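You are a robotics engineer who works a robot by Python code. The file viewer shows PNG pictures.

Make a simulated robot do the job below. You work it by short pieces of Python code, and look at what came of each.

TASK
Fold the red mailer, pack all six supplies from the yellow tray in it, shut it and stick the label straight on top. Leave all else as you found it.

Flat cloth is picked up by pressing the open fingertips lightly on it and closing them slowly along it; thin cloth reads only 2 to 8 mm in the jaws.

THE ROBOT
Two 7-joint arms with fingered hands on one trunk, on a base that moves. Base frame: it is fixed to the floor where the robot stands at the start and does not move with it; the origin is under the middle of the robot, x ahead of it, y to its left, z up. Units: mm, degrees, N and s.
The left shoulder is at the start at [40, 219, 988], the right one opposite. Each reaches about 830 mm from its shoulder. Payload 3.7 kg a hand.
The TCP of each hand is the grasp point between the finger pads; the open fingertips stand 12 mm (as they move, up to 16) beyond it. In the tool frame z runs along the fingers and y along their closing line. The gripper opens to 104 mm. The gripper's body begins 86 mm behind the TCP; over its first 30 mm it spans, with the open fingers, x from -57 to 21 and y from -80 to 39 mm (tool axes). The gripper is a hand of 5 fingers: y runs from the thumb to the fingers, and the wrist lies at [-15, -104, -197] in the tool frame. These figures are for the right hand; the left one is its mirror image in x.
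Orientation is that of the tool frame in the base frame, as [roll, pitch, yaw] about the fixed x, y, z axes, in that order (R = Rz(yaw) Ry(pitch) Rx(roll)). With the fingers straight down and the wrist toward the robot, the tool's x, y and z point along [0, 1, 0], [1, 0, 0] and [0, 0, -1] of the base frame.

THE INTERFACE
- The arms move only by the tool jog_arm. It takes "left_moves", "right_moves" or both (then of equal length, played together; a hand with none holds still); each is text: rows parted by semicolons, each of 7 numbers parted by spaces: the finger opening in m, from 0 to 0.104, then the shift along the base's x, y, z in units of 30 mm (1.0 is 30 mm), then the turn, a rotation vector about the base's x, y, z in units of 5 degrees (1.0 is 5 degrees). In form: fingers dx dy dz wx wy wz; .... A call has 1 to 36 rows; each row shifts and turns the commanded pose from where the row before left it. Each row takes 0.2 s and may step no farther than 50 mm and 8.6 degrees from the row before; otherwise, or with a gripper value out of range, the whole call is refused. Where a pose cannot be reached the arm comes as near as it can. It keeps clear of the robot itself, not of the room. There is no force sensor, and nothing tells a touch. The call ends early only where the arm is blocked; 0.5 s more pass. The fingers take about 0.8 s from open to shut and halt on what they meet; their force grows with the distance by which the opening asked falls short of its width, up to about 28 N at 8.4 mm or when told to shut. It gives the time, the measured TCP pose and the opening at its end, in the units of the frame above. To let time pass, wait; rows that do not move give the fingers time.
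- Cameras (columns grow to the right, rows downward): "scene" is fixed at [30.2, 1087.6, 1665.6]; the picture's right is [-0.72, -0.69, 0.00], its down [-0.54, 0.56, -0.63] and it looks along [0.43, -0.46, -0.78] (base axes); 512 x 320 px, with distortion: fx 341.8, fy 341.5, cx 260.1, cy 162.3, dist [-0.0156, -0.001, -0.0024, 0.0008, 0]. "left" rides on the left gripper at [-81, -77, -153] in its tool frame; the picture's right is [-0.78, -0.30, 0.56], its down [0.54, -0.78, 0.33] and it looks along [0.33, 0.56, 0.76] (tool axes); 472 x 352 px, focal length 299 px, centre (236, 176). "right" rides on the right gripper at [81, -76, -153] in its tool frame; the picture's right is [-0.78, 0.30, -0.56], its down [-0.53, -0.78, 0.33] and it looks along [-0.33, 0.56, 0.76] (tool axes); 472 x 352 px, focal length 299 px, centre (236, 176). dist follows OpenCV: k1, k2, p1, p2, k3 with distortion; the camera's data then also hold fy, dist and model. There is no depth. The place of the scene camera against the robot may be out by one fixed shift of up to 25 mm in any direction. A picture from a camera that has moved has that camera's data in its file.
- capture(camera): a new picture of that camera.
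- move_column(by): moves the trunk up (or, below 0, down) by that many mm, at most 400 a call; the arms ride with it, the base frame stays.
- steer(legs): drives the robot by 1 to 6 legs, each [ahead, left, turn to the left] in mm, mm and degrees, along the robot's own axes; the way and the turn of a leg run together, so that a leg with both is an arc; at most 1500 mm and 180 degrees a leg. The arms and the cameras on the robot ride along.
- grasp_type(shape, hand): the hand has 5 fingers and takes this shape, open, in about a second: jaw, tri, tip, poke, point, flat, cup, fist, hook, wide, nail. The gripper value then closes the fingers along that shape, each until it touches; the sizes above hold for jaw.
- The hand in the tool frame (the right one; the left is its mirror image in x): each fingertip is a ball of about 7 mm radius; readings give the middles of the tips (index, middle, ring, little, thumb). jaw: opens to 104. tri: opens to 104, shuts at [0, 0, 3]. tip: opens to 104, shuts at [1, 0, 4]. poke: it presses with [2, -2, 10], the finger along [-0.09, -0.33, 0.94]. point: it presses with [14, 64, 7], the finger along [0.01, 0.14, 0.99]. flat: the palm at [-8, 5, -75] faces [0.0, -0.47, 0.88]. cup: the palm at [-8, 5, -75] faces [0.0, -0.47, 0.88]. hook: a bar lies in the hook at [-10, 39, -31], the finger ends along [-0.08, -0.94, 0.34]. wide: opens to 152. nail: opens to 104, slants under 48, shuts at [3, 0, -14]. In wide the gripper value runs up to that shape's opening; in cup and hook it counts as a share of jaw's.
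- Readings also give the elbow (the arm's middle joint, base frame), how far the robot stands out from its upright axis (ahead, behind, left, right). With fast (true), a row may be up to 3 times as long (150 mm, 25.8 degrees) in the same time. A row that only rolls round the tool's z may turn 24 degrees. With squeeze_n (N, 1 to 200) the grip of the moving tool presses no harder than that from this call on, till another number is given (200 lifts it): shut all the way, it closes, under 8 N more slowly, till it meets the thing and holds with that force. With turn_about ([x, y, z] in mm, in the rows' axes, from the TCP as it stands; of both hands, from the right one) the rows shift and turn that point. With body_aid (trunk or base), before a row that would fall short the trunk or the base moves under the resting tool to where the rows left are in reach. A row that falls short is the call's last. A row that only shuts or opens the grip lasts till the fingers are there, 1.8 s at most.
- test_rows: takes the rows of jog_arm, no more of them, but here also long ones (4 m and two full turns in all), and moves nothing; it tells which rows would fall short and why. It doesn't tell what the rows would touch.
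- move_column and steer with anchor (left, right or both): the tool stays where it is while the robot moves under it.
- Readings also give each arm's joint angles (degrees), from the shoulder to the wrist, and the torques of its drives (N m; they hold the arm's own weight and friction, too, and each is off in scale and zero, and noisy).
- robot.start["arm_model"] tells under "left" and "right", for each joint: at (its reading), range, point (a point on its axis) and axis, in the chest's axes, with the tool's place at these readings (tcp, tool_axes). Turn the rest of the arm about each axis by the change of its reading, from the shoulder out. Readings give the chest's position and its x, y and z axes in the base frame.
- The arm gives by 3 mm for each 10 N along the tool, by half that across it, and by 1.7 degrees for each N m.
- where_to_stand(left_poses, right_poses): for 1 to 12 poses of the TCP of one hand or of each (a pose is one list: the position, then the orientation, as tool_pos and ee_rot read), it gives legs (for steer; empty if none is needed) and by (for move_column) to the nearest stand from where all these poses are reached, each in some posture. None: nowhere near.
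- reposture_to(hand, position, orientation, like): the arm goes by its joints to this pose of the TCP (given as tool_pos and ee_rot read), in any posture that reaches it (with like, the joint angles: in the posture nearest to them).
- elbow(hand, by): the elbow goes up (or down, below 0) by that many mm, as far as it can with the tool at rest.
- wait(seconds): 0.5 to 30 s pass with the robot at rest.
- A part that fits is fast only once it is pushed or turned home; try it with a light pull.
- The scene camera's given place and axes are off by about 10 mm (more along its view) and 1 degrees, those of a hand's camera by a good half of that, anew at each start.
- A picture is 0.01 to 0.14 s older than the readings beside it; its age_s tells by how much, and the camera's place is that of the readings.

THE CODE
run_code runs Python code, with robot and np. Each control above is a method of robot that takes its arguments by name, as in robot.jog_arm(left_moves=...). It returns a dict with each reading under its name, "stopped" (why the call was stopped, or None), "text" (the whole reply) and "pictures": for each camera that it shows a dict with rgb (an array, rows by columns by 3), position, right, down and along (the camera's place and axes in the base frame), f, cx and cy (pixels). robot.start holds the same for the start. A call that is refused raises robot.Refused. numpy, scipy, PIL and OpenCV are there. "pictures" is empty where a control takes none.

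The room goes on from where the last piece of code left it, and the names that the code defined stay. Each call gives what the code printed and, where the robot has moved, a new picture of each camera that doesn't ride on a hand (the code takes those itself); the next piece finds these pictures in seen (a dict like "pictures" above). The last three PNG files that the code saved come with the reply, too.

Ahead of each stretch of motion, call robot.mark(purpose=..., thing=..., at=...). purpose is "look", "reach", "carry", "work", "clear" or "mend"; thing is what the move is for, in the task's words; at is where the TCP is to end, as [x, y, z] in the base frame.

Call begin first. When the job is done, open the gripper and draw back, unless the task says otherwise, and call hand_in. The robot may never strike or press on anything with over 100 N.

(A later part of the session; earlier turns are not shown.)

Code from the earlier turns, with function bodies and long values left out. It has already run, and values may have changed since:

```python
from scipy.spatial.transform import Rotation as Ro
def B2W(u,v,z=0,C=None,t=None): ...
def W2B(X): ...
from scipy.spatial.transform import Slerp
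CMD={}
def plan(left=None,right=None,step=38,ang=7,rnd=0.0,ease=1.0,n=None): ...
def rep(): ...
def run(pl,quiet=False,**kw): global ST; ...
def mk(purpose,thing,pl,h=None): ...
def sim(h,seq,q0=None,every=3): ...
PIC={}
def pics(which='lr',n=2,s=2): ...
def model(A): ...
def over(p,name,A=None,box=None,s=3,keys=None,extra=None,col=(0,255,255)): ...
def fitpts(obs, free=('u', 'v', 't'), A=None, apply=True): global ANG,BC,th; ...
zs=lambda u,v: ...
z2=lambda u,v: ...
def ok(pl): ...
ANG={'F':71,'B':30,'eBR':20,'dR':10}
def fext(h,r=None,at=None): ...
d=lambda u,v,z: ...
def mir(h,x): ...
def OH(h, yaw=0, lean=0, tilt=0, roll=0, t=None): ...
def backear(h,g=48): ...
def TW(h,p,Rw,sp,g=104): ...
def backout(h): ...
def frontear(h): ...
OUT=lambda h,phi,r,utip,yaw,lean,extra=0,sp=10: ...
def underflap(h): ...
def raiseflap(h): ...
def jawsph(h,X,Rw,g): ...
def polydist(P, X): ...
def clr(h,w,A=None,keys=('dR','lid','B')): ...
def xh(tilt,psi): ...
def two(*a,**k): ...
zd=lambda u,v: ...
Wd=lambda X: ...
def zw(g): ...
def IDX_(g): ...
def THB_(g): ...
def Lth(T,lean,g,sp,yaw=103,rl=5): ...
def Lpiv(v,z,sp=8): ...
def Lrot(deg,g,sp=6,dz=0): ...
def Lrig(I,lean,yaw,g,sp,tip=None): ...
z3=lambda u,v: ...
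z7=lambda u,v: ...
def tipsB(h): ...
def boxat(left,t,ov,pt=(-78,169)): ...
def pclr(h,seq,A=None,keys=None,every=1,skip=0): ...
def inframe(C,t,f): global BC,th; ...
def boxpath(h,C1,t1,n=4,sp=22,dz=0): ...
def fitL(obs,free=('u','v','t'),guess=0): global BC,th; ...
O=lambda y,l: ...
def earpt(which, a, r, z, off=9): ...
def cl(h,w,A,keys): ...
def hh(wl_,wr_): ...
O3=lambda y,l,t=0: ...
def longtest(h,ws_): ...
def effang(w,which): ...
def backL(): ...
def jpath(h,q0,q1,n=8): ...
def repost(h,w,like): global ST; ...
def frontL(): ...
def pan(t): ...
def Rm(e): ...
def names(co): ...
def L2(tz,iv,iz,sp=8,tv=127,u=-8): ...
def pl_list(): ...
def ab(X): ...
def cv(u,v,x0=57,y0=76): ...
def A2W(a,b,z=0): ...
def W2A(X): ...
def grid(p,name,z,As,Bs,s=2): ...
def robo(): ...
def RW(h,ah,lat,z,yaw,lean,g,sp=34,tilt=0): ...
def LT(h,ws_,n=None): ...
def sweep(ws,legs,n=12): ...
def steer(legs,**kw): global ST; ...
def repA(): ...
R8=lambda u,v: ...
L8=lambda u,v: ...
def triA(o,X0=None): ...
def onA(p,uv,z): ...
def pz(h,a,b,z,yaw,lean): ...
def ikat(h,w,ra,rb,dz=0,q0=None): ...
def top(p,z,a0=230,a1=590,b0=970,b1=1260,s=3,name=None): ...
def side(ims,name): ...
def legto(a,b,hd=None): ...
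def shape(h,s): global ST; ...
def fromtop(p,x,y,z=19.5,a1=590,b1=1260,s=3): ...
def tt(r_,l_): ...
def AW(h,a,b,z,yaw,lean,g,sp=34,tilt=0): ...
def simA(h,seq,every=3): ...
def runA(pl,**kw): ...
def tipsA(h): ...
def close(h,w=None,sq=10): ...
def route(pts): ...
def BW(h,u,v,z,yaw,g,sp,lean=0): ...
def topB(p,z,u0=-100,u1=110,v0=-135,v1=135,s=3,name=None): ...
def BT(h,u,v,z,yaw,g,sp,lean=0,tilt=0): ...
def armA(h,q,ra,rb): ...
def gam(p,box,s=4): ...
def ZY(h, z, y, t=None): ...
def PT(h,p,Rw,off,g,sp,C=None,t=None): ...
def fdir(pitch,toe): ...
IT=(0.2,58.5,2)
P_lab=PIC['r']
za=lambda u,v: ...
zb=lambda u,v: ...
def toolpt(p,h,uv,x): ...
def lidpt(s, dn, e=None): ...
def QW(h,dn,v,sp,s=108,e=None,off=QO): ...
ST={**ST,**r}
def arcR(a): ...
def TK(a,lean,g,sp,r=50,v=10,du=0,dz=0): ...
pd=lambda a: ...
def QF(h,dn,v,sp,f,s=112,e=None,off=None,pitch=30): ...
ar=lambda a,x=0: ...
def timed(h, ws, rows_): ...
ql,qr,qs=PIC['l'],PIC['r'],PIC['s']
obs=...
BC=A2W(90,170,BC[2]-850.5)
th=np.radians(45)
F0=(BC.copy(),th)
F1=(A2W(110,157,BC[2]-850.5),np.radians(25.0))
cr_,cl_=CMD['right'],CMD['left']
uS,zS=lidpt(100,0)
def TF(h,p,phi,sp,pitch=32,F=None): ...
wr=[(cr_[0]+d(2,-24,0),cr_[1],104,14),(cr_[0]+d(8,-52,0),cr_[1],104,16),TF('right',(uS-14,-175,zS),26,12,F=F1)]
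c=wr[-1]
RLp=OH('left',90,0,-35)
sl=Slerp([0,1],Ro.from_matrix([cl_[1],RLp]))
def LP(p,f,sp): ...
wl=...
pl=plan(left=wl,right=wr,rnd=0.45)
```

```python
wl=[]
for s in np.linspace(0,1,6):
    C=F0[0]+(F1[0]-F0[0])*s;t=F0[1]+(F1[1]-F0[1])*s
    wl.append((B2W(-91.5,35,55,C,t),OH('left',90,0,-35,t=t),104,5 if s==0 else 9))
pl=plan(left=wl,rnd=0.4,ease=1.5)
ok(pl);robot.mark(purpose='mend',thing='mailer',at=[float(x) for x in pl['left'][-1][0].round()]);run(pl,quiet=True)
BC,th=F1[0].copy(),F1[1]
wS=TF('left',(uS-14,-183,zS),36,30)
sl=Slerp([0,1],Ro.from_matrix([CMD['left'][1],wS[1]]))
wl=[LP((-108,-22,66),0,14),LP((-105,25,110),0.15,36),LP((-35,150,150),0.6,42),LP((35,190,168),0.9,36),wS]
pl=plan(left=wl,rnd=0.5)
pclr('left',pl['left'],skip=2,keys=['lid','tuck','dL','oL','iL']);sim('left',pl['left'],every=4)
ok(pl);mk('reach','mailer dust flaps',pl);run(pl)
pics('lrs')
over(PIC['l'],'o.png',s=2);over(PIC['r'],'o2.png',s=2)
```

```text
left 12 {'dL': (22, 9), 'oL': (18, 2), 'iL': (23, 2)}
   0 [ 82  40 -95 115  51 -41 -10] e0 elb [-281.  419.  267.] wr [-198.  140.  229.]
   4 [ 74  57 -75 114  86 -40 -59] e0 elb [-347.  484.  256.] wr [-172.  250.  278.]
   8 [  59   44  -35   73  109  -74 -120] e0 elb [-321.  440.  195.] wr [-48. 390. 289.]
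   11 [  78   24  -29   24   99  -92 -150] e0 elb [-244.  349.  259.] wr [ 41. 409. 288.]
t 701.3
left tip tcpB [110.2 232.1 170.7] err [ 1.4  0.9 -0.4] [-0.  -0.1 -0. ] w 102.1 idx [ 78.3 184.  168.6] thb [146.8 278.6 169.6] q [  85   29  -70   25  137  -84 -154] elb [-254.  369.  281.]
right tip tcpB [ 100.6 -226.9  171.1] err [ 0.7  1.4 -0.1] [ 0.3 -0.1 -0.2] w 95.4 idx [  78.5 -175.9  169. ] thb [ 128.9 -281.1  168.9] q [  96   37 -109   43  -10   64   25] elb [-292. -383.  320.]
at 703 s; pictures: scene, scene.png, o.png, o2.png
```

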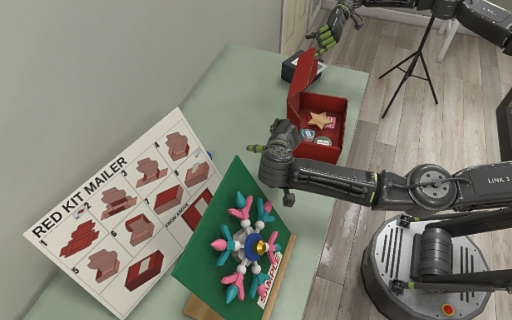

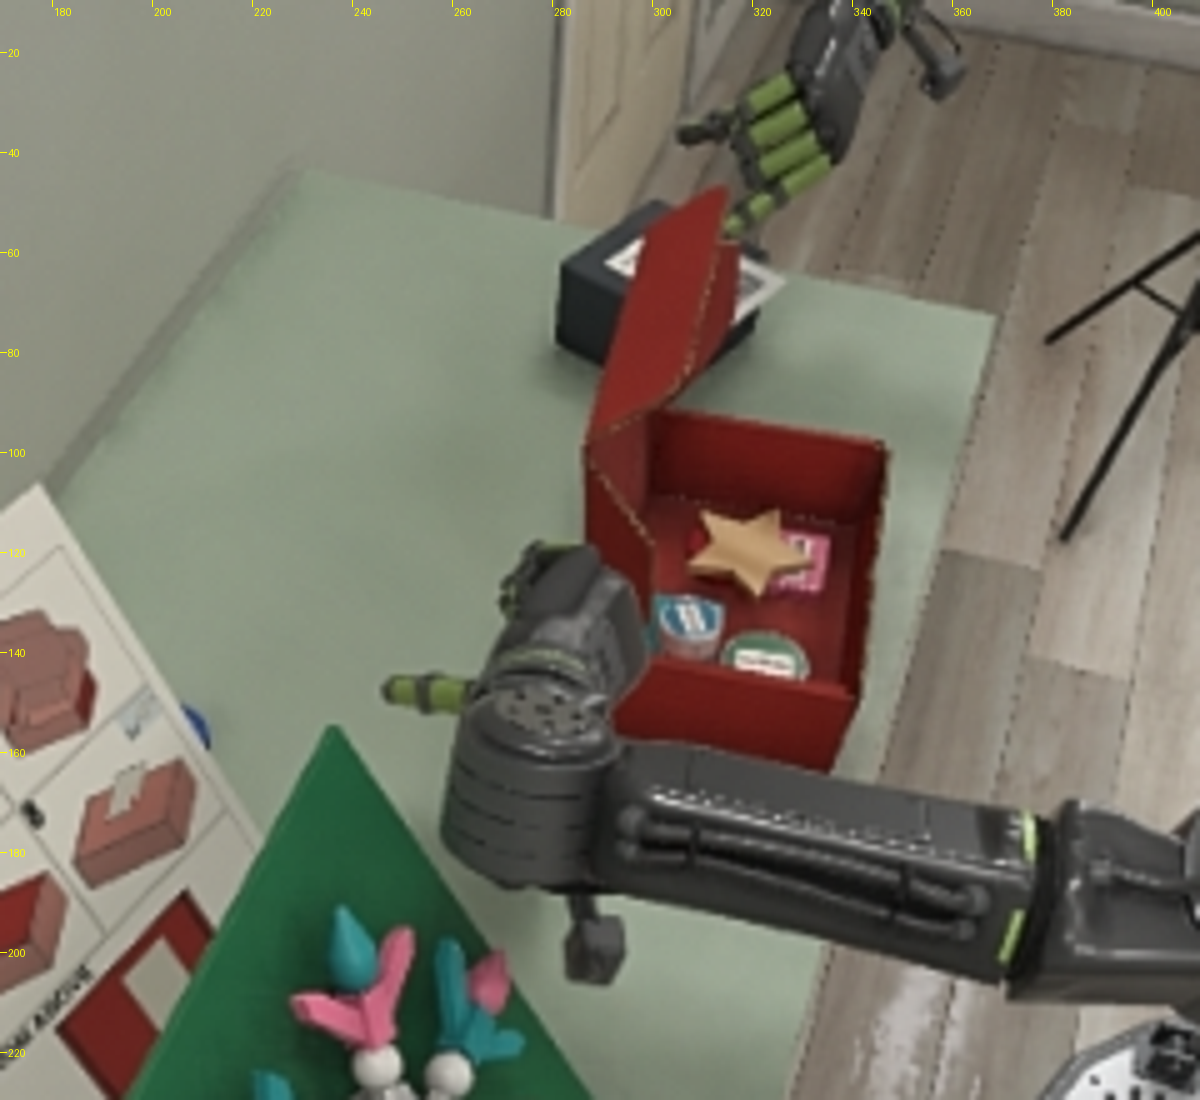

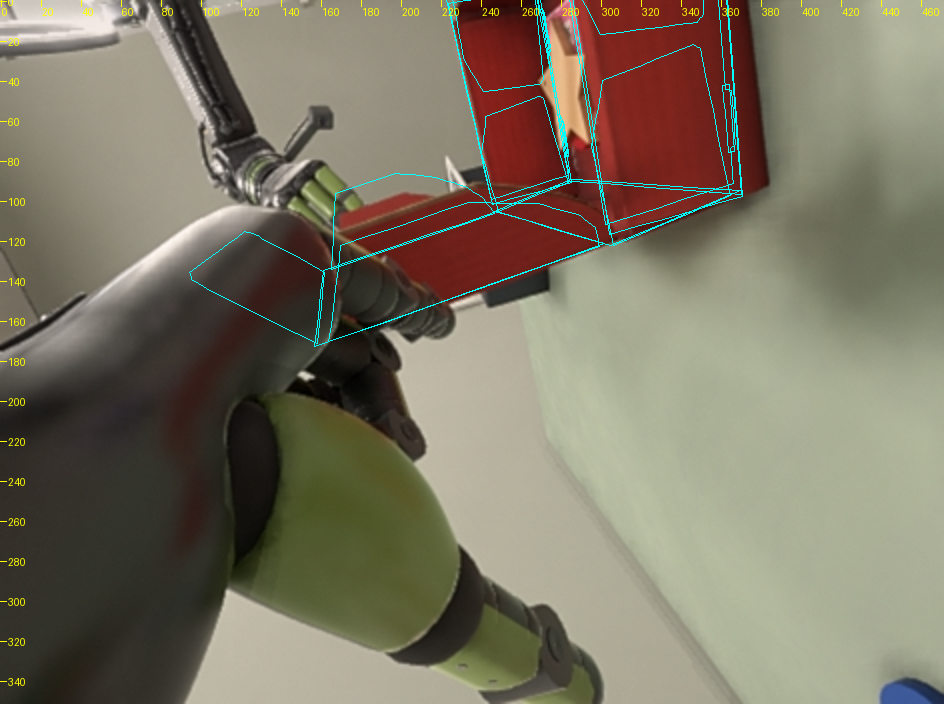

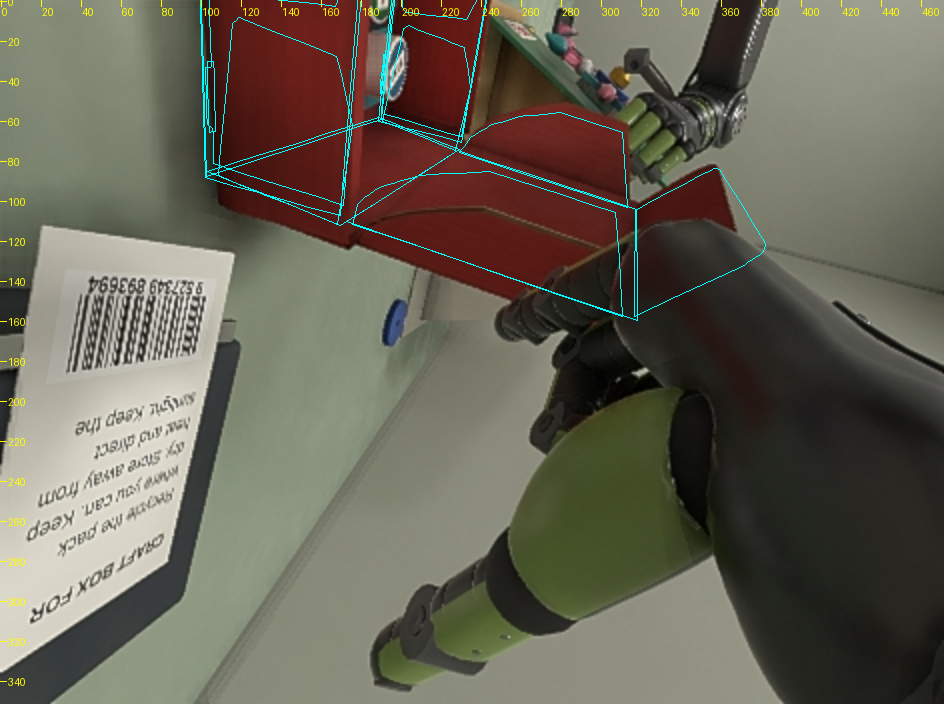

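```python
ql,qr,qs=PIC['l'],PIC['r'],PIC['s']
obs=[(ql,(79,118.5,72),z2(622,243)),(ql,(79,118,-1.5),z2(768,186)),(ql,('dR',4),z2(413,194)),(ql,('dR',5),z2(342,213)),(ql,('dL',4),z2(487,185)),(ql,('dL',0),z2(605,243)),
     (qr,(79,-118.5,72),z2(349,250)),(qr,(79,-118,-1.5),z2(219,203)),(qr,('dR',4),z2(485,209)),(qr,('dR',0),z2(357,243)),(qr,('dL',5),z2(628,123)),(qr,('dL',4),z2(563,103)),(qr,('tuck',4),z2(713,164)),
     (qs,(-78,-117,72),zs(882,441)),(qs,('tuck',7),zs(587,441)),(qs,(-79,118.5,-1.5),zs(829,772)),(qs,(-79,118,72),zs(857,697)),(qs,('tuck',3),zs(727,188)),(qs,('dL',5),zs(655,543)),(qs,('dR',5),zs(739,243))]
fitpts(obs,('u','v','t','lid','dL','dR','tuck','B','z'),apply=False)
fitpts(obs,('u','v','t','lid','dL','dR','tuck'))
for h in('left','right'): print(h,tipsB(h)[[0,4]].tolist())
print(W2A(BC),lidpt(100,0))
over(PIC['l'],'o.png',s=2);over(PIC['r'],'o2.png',s=2)
```

```text
{'u': np.float64(8.5), 'v': np.float64(6.2), 't': np.float64(5.0), 'lid': np.float64(1.2), 'dL': np.float64(49.0), 'dR': np.float64(60.7), 'tuck': np.float64(50.9), 'B': np.float64(84.8), 'z': np.float64(-1.2)} res [ 0.5 -3.3 -1.5  4.7 -4.8  0.8  0.3  1.8 -8.4  0.6  3.1 -0.2 -0.8 -1.7
 -0.6  3.4  0.  -0.3  0.7  0.3 -1.7  0.  -0.   0.   1.1  0.1  0.3  0.7
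  0.8  0.7  0.6  0.9 -0.6  0.4  1.4  0.7  1.3  1.   0.6  1.3]
{'u': np.float64(6.6), 'v': np.float64(6.1), 't': np.float64(4.8), 'lid': np.float64(3.5), 'dL': np.float64(49.2), 'dR': np.float64(60.0), 'tuck': np.float64(50.1)} res [-1.1 -4.7 -2.9  3.3 -5.1  0.8 -0.1  1.5 -9.2  0.8  2.3  0.7  0.3 -3.3
  0.2  1.7  0.3 -0.   1.4  0.7 -1.3 -0.2  0.2  0.1  2.1 -0.1  1.   0.6
  1.1  0.4  1.2  0.8  0.   0.2  1.8  0.3  1.5  0.8  0.8  1. ]
pose [435.3 370.  851.5] 29.82
left [[86.4, 171.3, 168.6], [162.5, 259.8, 169.6]]
right [[56.4, -187.4, 169.0], [97.7, -296.4, 168.9]]
[116.48296296 163.21277874   0.97951052] (np.float64(89.82895416211748), np.float64(169.87081909289498))
at 703 s; pictures: o.png, o2.png
```

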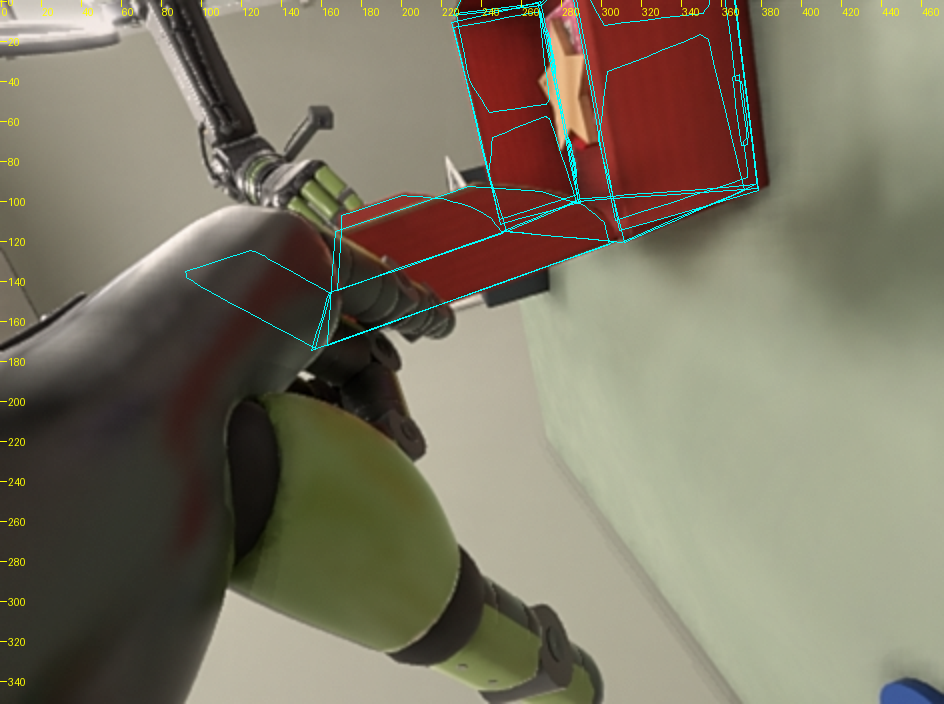

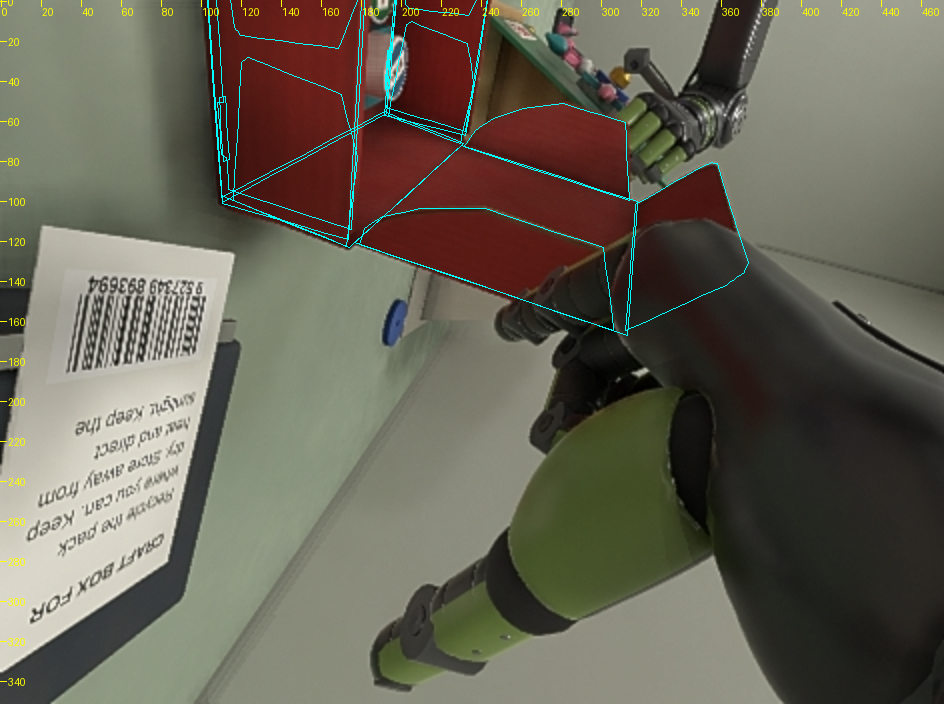

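```python
def FT(h,a,dd,phi,sp=10,s=100,e=None,x=0,pitch=32):
    a=np.radians(a);dn=dd*np.sin(a)-8.8*np.cos(a);v=107+dd*np.cos(a)+8.8*np.sin(a)+x;u,z=lidpt(s,dn,e)
    return TF(h,(u,-v,z),phi,sp,pitch)
dL_,dR_=36,32
wl=[FT('left',49,dL_,38,x=9),FT('left',49,dL_,38),FT('left',62,dL_,34,x=-.5),FT('left',75,dL_,28,x=-1),FT('left',87,dL_,22,x=-1.5),FT('left',99,dL_,16,x=-2)]
wr=[FT('right',60,dR_,25,x=9),FT('right',60,dR_,25),FT('right',70,dR_,24,x=-.5),FT('right',80,dR_,22,x=-1),FT('right',90,dR_,19,x=-1.5),FT('right',99,dR_,16,x=-2)]
rows_=[3,1.6,1.8,1.8,1.8,2]
pl=plan(left=timed('left',wl,rows_),right=timed('right',wr,rows_),rnd=0.3)
sim('left',pl['left'],every=4);sim('right',pl['right'],every=4)
ok(pl);mk('work','mailer dust flaps',pl,'right');run(pl)
print(fext('left').round(1),fext('right').round(1),ST['left_fingertips'][0],ST['right_fingertips'][0])
pics('lrs');ANG.update(dL=97,dR=97)
over(PIC['l'],'o.png',s=2);over(PIC['r'],'o2.png',s=2)
```

```text
0 [  78   29  -46   30  115  -86 -148] e0 elb [-227.  382.  256.] wr [ 64. 395. 289.]
   4 [  67   28  -28   49  100  -84 -135] e0 elb [-240.  385.  208.] wr [ 41. 365. 290.]
   8 [  57   34  -27   73   94  -71 -115] e0 elb [-270.  414.  170.] wr [-12. 341. 290.]
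   12 [ 53  38 -31  88  83 -59 -96] e0 elb [-288.  435.  161.] wr [-57. 309. 291.]
   0 [ 91  37 -96  43 -22  65  29] e0 elb [-325. -366.  302.] wr [ -33. -390.  289.]
   4 [ 85  30 -78  39 -39  69  34] e0 elb [-304. -336.  279.] wr [ -11. -347.  290.]
   8 [ 82  35 -72  53 -46  61  44] e0 elb [-322. -359.  265.] wr [ -30. -330.  290.]
   12 [ 79  39 -70  65 -54  52  55] e0 elb [-337. -375.  256.] wr [ -53. -310.  290.]
t 708.6
left tip tcpB [ 69.3 166.3 172. ] err [ 1.8  1.6 -1.3] [ 0.1 -0.3  0. ] w 104.0 idx [ 54.4 108.5 170.4] thb [ 87.7 222.5 171. ] q [  84   52  -83   87  115  -31 -102] elb [-288.  487.  280.]
right tip tcpB [  72.9 -165.1  171.9] err [ 1.4  0.3 -1.2] [ 0.3  0.1 -0.1] w 90.8 idx [  58.1 -109.8  171.5] thb [  91.4 -223.3  169.7] q [  99   39 -111   64  -13   42   34] elb [-338. -374.  335.]
[ 1.7  2.2 -0.3] [ 1.1  0.1 -0.2] [-0.4, 59.7, 2.1] [0.1, 57.2, 1.1]
at 711 s; pictures: scene, scene.png, o.png, o2.png
```

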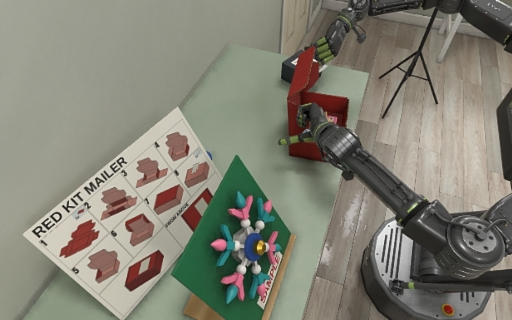

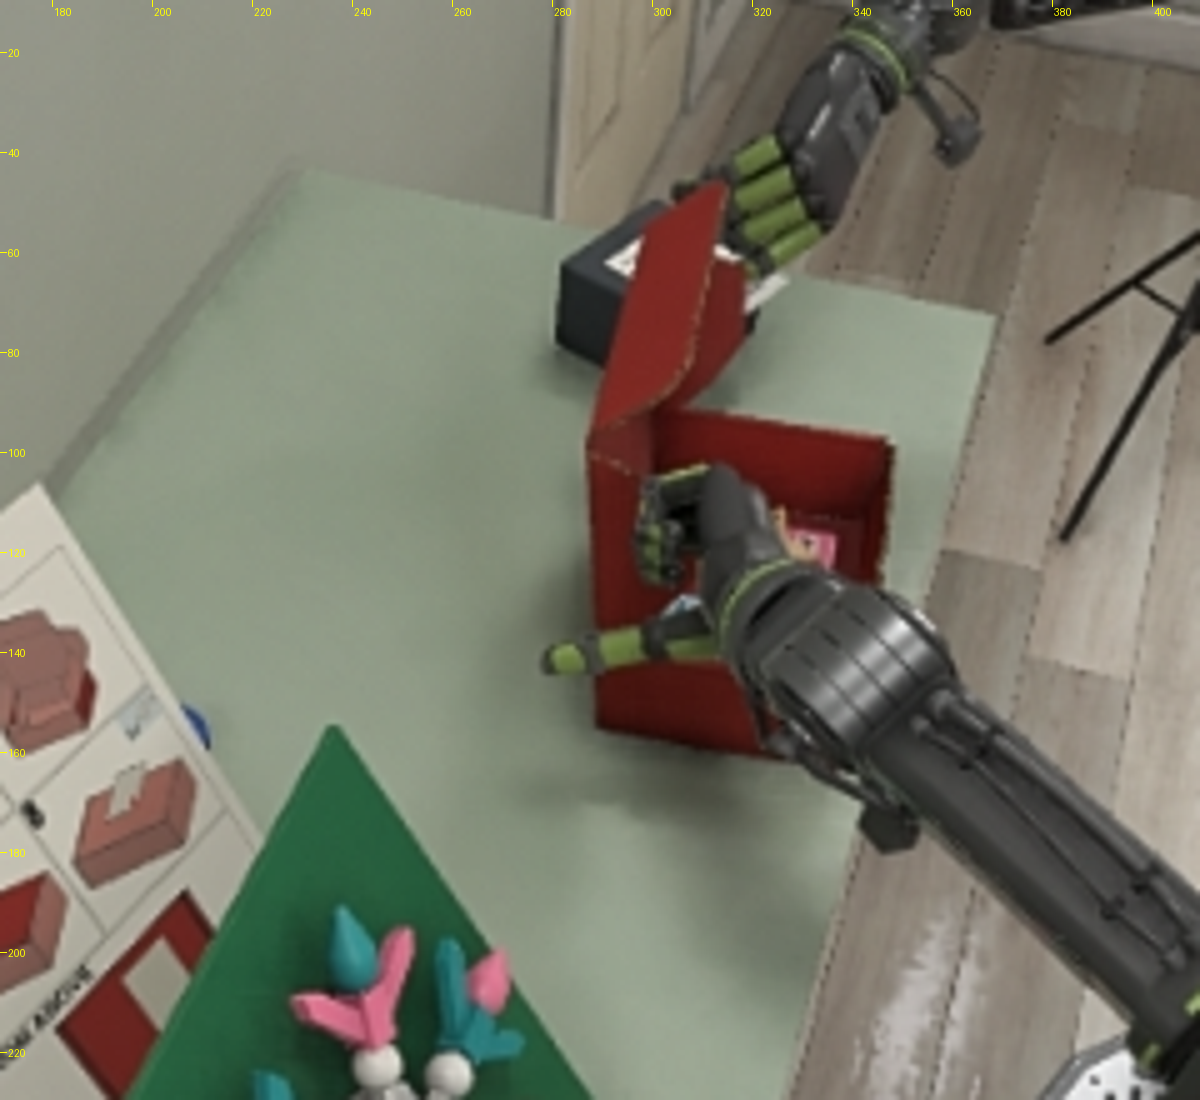

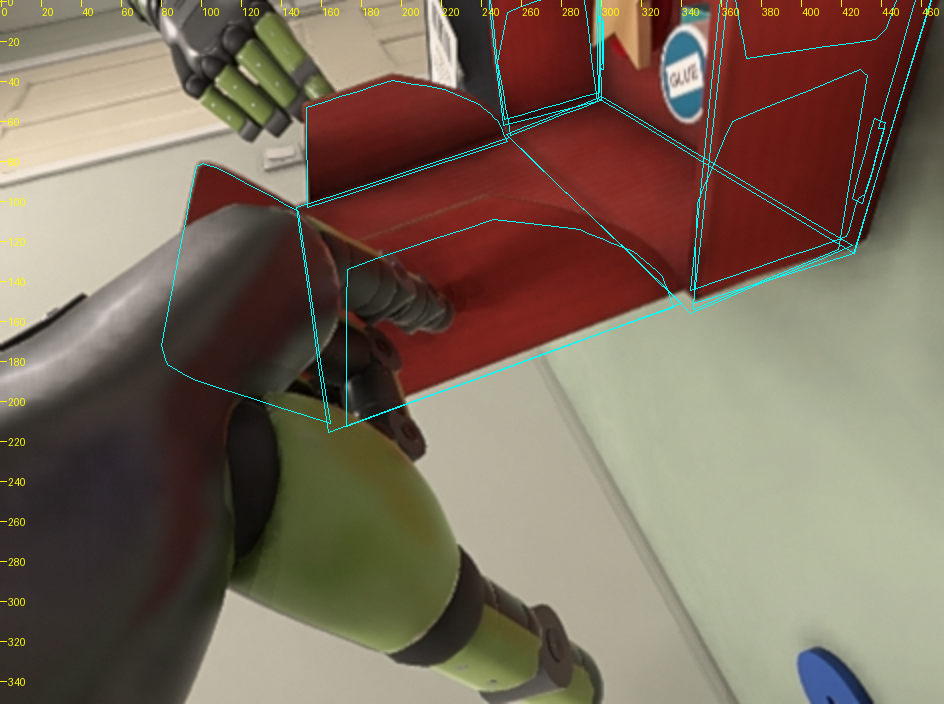

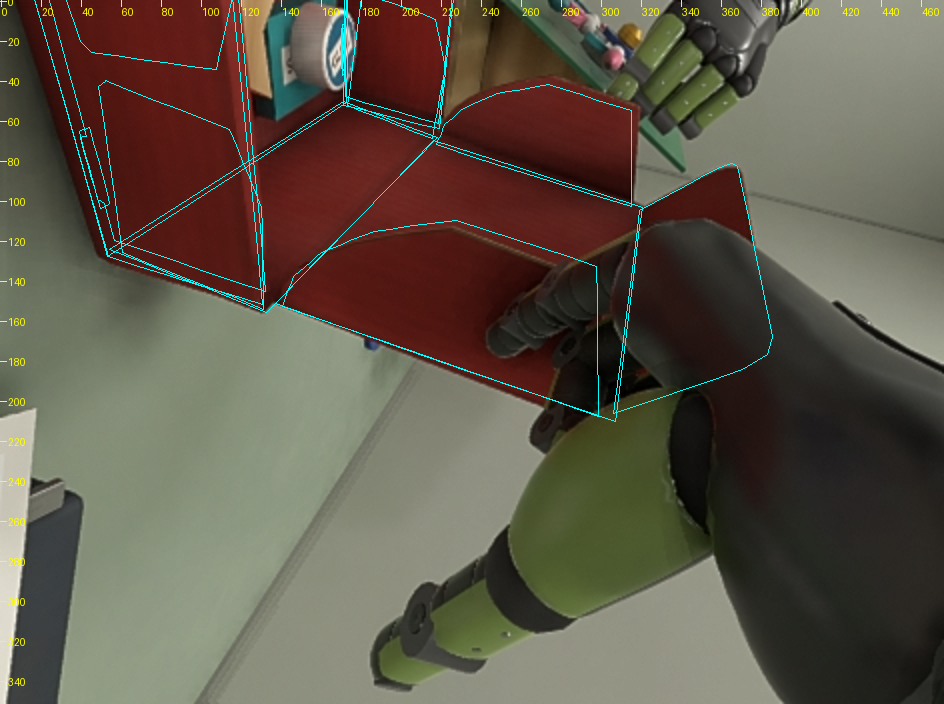

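```python
ql,qr,qs=PIC['l'],PIC['r'],PIC['s']
obs=[(ql,(79,118.5,72),z2(698,298)),(ql,(79,118,-1.5),z2(868,237)),(ql,('dR',4),z2(392,74)),(ql,('dR',5),z2(303,104)),(ql,('dL',4),z2(487,198)),(ql,('dL',0),z2(681,290)),(ql,('dR',0),z2(507,136)),
     (qr,(79,-118.5,72),z2(266,314)),(qr,(79,-118,-1.5),z2(99,256)),(qr,('dR',4),z2(453,228)),(qr,('dR',0),z2(280,302)),(qr,('dL',5),z2(639,105)),(qr,('dL',4),z2(549,76)),(qr,('tuck',4),z2(738,165)),(qr,('lid',2),z2(643,208)),
     (qs,(-78,-117,72),zs(890,439)),(qs,('tuck',7),zs(589,440)),(qs,(79,118.5,-1.5),zs(596,728)),(qs,('tuck',3),zs(725,185)),(qs,('dR',5),zs(744,265))]
fitpts(obs,('u','v','t','lid','dL','dR','tuck','B','z'),apply=False)
fitpts(obs,('u','v','t','lid','dL','dR','tuck'))
for h in('left','right'): print(h,tipsB(h)[[0,4]].tolist())
print(W2A(BC),lidpt(100,0))
over(PIC['l'],'o.png',s=2);over(PIC['r'],'o2.png',s=2)
```

```text
{'u': np.float64(-4.5), 'v': np.float64(-2.3), 't': np.float64(1.5), 'lid': np.float64(0.5), 'dL': np.float64(98.8), 'dR': np.float64(90.2), 'tuck': np.float64(49.5), 'B': np.float64(84.1), 'z': np.float64(-1.2)} res [ 0.2 -2.3 -1.5  1.9 -2.1  0.6  0.8  0.3 -0.3  1.3 -1.6 -0.5  0.7  0.5
 -2.6 -3.6  0.8  1.2 -0.3  0.1 -0.2 -1.1 -2.4  0.2  0.8  0.3  1.  -0.
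 -0.6 -3.4 -0.2  0.5  2.   1.3  0.5  1.1  1.1  0.4  0.7  2. ]
{'u': np.float64(-5.5), 'v': np.float64(-2.4), 't': np.float64(1.5), 'lid': np.float64(1.9), 'dL': np.float64(98.3), 'dR': np.float64(89.8), 'tuck': np.float64(49.3)} res [-1.2 -2.9 -2.7  1.3 -2.8  0.5 -0.   0.  -1.2  1.8 -2.9  0.3 -0.1  0.9
 -1.4 -4.2  1.7  0.5  0.6  0.5  0.9 -0.4 -1.6 -0.1  1.5  0.3  2.1 -0.2
  0.3 -3.4  0.2  0.2  2.1  1.   0.8  0.9  1.4  0.1  0.8  1.7]
pose [431.7 365.2 851.5] 31.32
left [[62.8, 109.3, 170.4], [99.1, 222.4, 171.0]]
right [[60.8, -109.0, 171.5], [91.1, -223.4, 169.7]]
[111.26750357 160.2501601    0.97951052] (np.float64(92.61210674800807), np.float64(169.70504381752937))
at 711 s; pictures: o.png, o2.png
```

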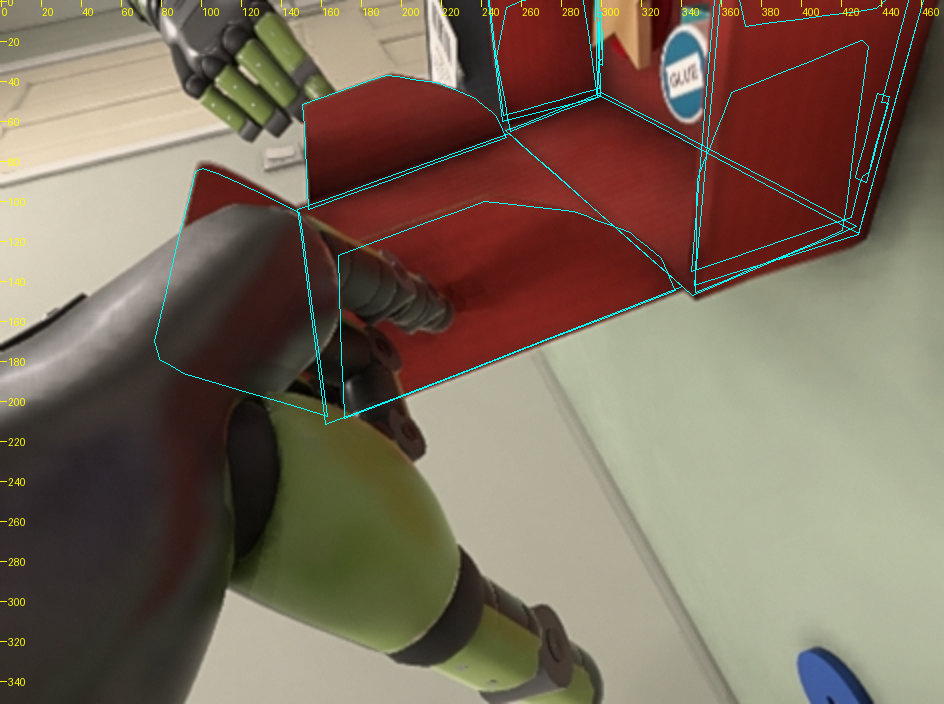

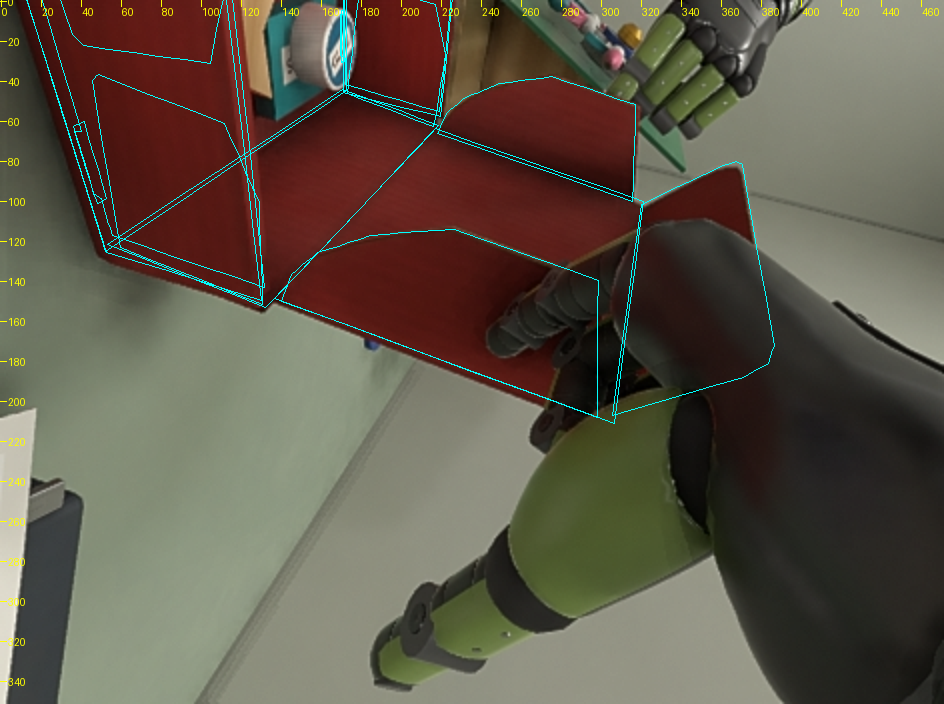

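```python
Hh=model(ANG)['lid'][0][[0,2]];e0=180-ANG['B']-ANG['lid']
T0={h:W2B(CMD[h][0]+CMD[h][1]@mir(h,IT)) for h in('left','right')};R0_={h:CMD[h][1] for h in T0};print(T0,Hh,e0)
def LW(h,e,dv,sp,dphi=0,du=0):
    a=np.radians(e0-e);r=T0[h][[0,2]]-Hh;p=Hh+np.array([r[0]*np.cos(a)-r[1]*np.sin(a),r[0]*np.sin(a)+r[1]*np.cos(a)])
    s=1 if h=='right' else -1;Rw=Ro.from_rotvec([0,0,np.radians(dphi)*s]).as_matrix()@R0_[h]
    return (B2W(p[0]+du,T0[h][1]+s*dv,p[1])-Rw@mir(h,IT),Rw,104,sp)
ws={h:[LW(h,e0-1,dv,2.5)]+[LW(h,e,dv,10) for e in (87,78,70,61)] for h,dv in(('left',0.5),('right',4.5))}
rows_=[1.2,1.6,1.6,1.5,1.8]
pl=plan(left=timed('left',ws['left'],rows_),right=timed('right',ws['right'],rows_),rnd=0.3)
ok(pl);mk('work','mailer lid',pl,'right');run(pl)
print(fext('left').round(1),fext('right').round(1),ST['left_fingertips'][0],ST['right_fingertips'][0])
pics('lrs');A_={**ANG,'lid':180-83-61}
over(PIC['l'],'o.png',A_,s=2);over(PIC['r'],'o2.png',A_,s=2)
```

```text
{'left': array([ 61.33560668, 108.88714724, 172.10588547]), 'right': array([  59.59916616, -107.88754083,  171.8668012 ])} [83.78045403 70.09579771] 95.06676551524336
t 715.9
left tip tcpB [ 26.1 164.  145.2] err [ 2.  -0.6  2. ] [ 0.2 -0.2 -0.1] w 92.6 idx [ 16.5 117.4 142.3] thb [ 46.1 219.7 144.3] q [ 84  59 -90 102 107 -22 -92] elb [-300.  524.  288.]
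right tip tcpB [  20.2 -161.   142.3] err [ 0.3 -0.6  0.2] [0.3 0.1 0. ] w 98.7 idx [   7.3 -104.8  141.2] thb [  36.8 -217.5  141.8] q [  99   48 -113   81  -14   33   32] elb [-379. -393.  336.]
[0.4 0.4 0.2] [ 2.8  3.4 -1.4] [0.3, 47.4, 5.6] [0.3, 57.6, 2.1]
at 718 s; pictures: scene, scene.png, o.png, o2.png
```

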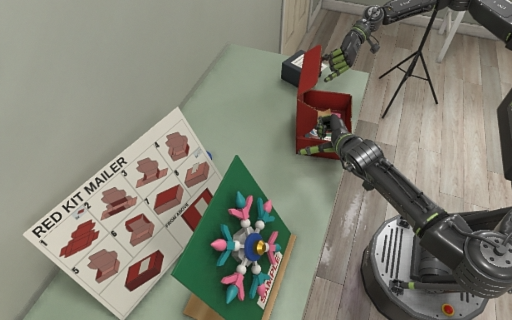

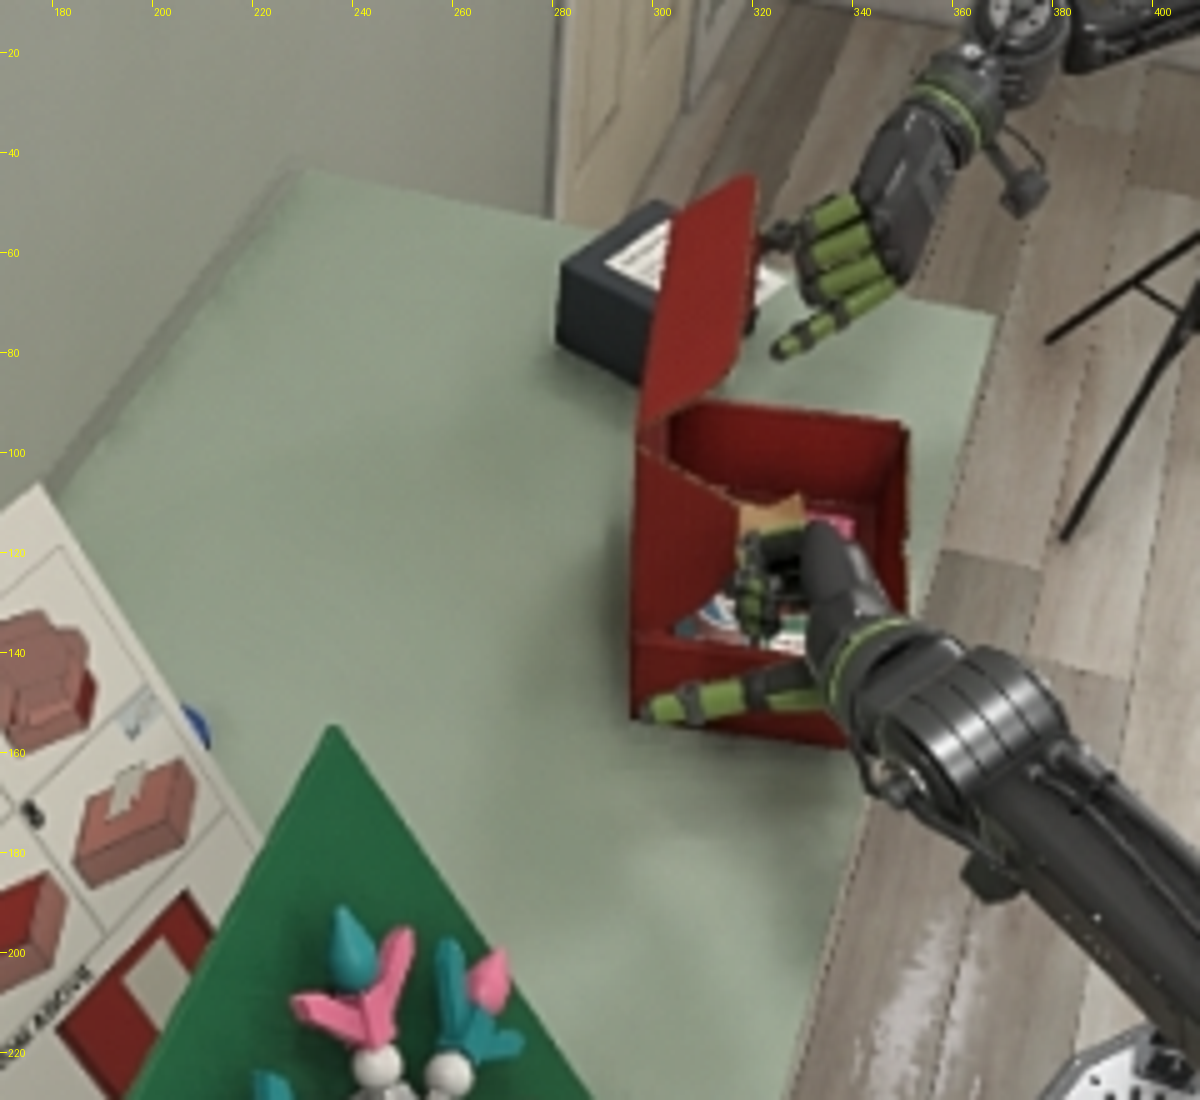

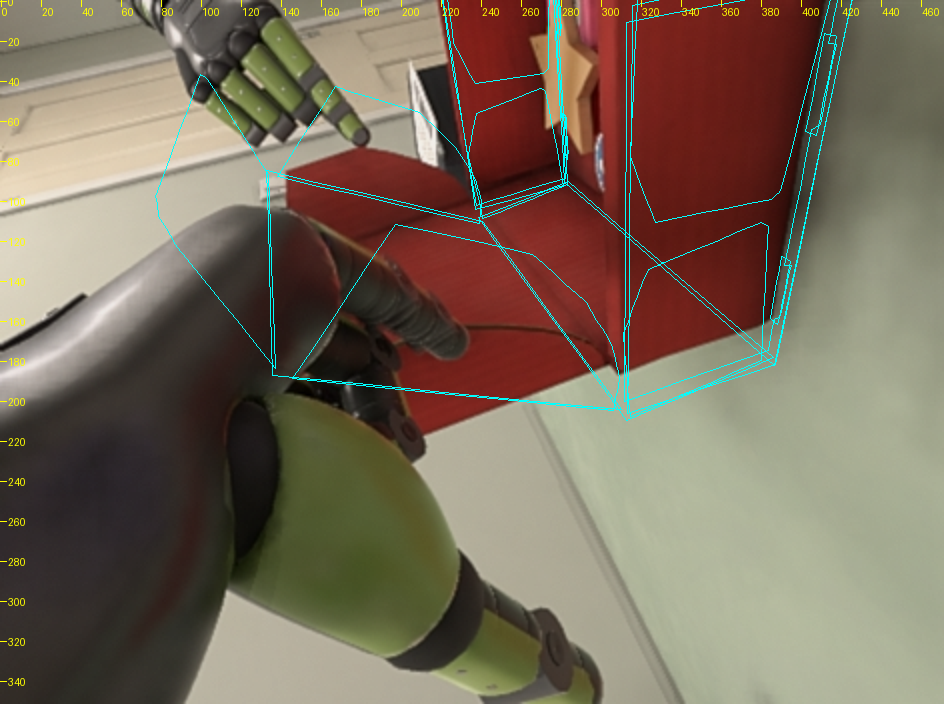

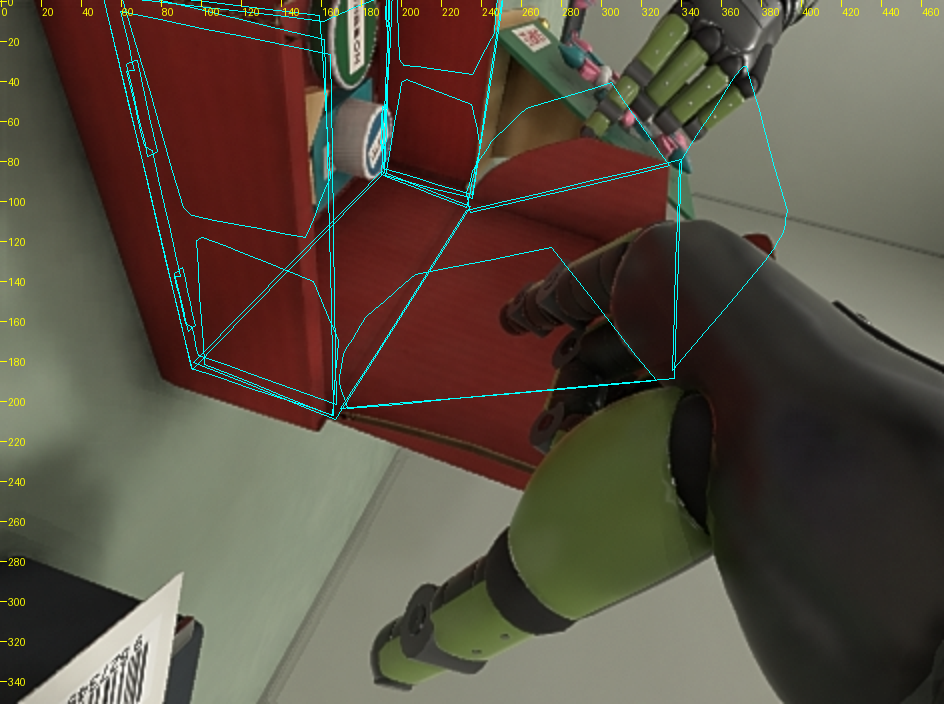

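```python
ql,qr,qs=PIC['l'],PIC['r'],PIC['s']
obs=[(ql,(79,118.5,72),z2(619,376)),(ql,(79,118,-1.5),z2(780,322)),(ql,('dR',4),z2(366,147)),(ql,('dR',5),z2(286,173)),(ql,('dL',0),z2(609,366)),
     (qr,(79,-118.5,72),z2(320,432)),(qr,(79,-118,-1.5),z2(162,379)),(qr,('dR',0),z2(334,417)),(qr,('dL',5),z2(668,165)),(qr,('dL',4),z2(581,138)),(qr,('tuck',4),z2(768,236)),
     (qs,(-78,-117,72),zs(903,423)),(qs,('tuck',7),zs(641,424)),(qs,(79,118.5,-1.5),zs(630,718)),(qs,('tuck',3),zs(753,177)),(qs,('dL',5),zs(741,506)),(qs,('tuck',0),zs(672,213))]
fitpts(obs,('u','v','t','lid','dL','dR','tuck','B'),A={**ANG,'dL':70,'dR':60},apply=False)
fitpts(obs,('u','v','t','lid','dL','dR','tuck'),A={**ANG,'dL':70,'dR':60})
for h in('left','right'): print(h,tipsB(h)[[0,4]].tolist())
print(W2A(BC),lidpt(100,0),[W2A(B2W(u,v)).round().tolist() for u,v in((-78,118),(-78,-118))])
over(PIC['l'],'o.png',s=2);over(PIC['r'],'o2.png',s=2)
for nm,uv,xs in(('mPIP',(283,174),(-2,)),('mDIP',(273,213),(-1,))): print(nm,[toolpt(P_lab,'right',uv,x).tolist() for x in xs])
for nm,uv,xs in(('thIP',(210,308),(10,)),): print(nm,[toolpt(P_lab,'right',uv,x).tolist() for x in xs])
```

```text
{'u': np.float64(-12.6), 'v': np.float64(-16.6), 't': np.float64(2.1), 'lid': np.float64(3.9), 'dL': np.float64(74.3), 'dR': np.float64(68.3), 'tuck': np.float64(50.6), 'B': np.float64(82.7)} res [-3.  -1.9 -8.1  0.4 -3.9  1.3 -0.6  0.1 -4.9  0.6  0.4 -1.   2.   0.3
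  0.8  0.4 -0.5 -0.1  3.1  1.1  2.2 -0.2  0.4  0.1 -0.2  2.  -0.   0.6
  1.5  0.2  0.1  0.1  0.5  1.9]
{'u': np.float64(-12.5), 'v': np.float64(-16.6), 't': np.float64(2.1), 'lid': np.float64(3.5), 'dL': np.float64(74.1), 'dR': np.float64(67.6), 'tuck': np.float64(50.8)} res [-3.1 -1.8 -8.2  0.6 -4.1  1.3 -0.7  0.1 -5.   0.4  0.4 -0.9  2.   0.4
  0.8  0.3 -0.4 -0.1  3.2  1.   2.2 -0.2  0.3  0.1 -0.2  2.  -0.1  0.5
  1.5  0.3  0.1  0.1  0.5  1.9]
pose [429.6 344.6 851.5] 33.38
left [[33.7, 132.8, 142.3], [67.0, 234.0, 144.3]]
right [[16.6, -88.9, 141.2], [42.1, -202.6, 141.8]]
[101.05124802 142.19222424   0.97951052] (np.float64(89.93630123135625), np.float64(169.8658677996914)) [[4.0, 246.0, 1.0], [44.0, 13.0, 1.0]]
mPIP [[-2.0, 31.5, -31.6]]
mDIP [[-1.0, 1.6, -33.7]]
thIP [[10.0, -54.9, -19.7]]
at 718 s; pictures: o.png, o2.png
```

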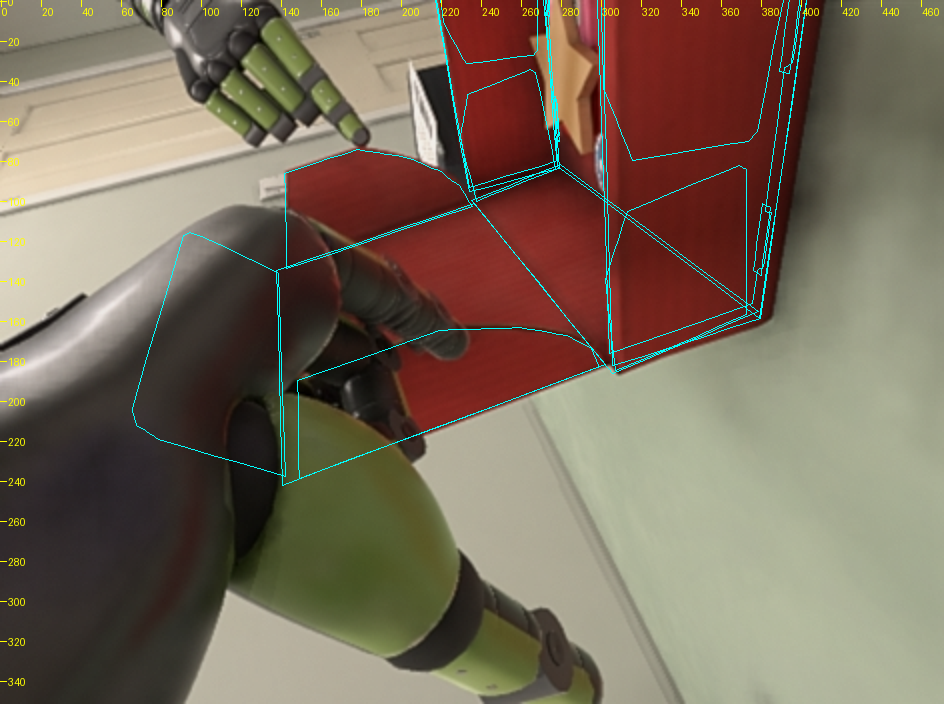

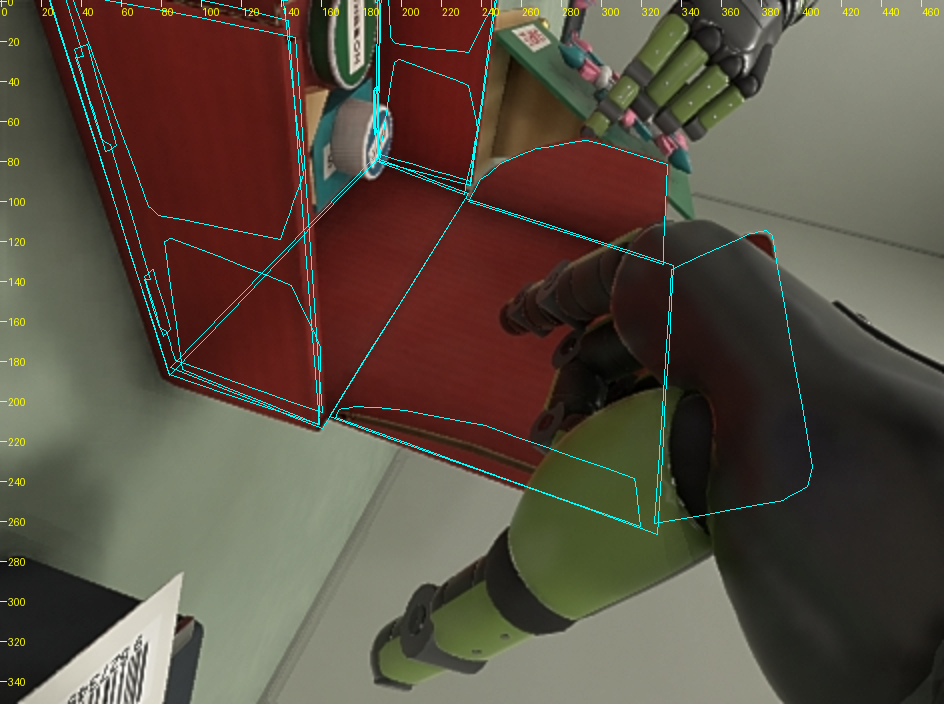

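```python
import inspect
pics('lrs',1) if False else None
```

```text
at 718 s; pictures: none, as the robot has not moved
```

```python
pics('lrs',1);rep();print(ANG,BC,np.degrees(th))
```

```text
left tip tcpB [ 45.  179.1 145.2] err [ 1.9 -0.7  2. ] [ 0.2 -0.2 -0.1] w 92.6 idx [ 33.7 132.8 142.3] thb [ 67.  234.  144.3] q [ 84  59 -90 102 107 -22 -92] elb [-268.  551.  288.]
right tip tcpB [  27.5 -145.5  142.3] err [ 0.3 -0.6  0.2] [0.3 0.1 0. ] w 98.7 idx [ 16.6 -88.9 141.2] thb [  42.1 -202.6  141.8] q [  99   48 -113   81  -14   33   32] elb [-380. -363.  336.]
{'F': 84.5, 'B': 83, 'dR': np.float64(67.60393314469484), 'eBR': 90, 'lid': np.float64(3.4689979399088444), 'eFR': 90, 'sR': 90, 'iR': 90, 'oR': 89, 'sL': 90, 'iL': 90, 'eBL': 90, 'eFL': 90, 'oL': 90, 'dL': np.float64(74.11226036921377), 'tuck': np.float64(50.78858003614157)} [429.60204994 344.58560307 851.47951052] 33.37853771686814
at 721 s; pictures: left.png, right.png, scene.png
```

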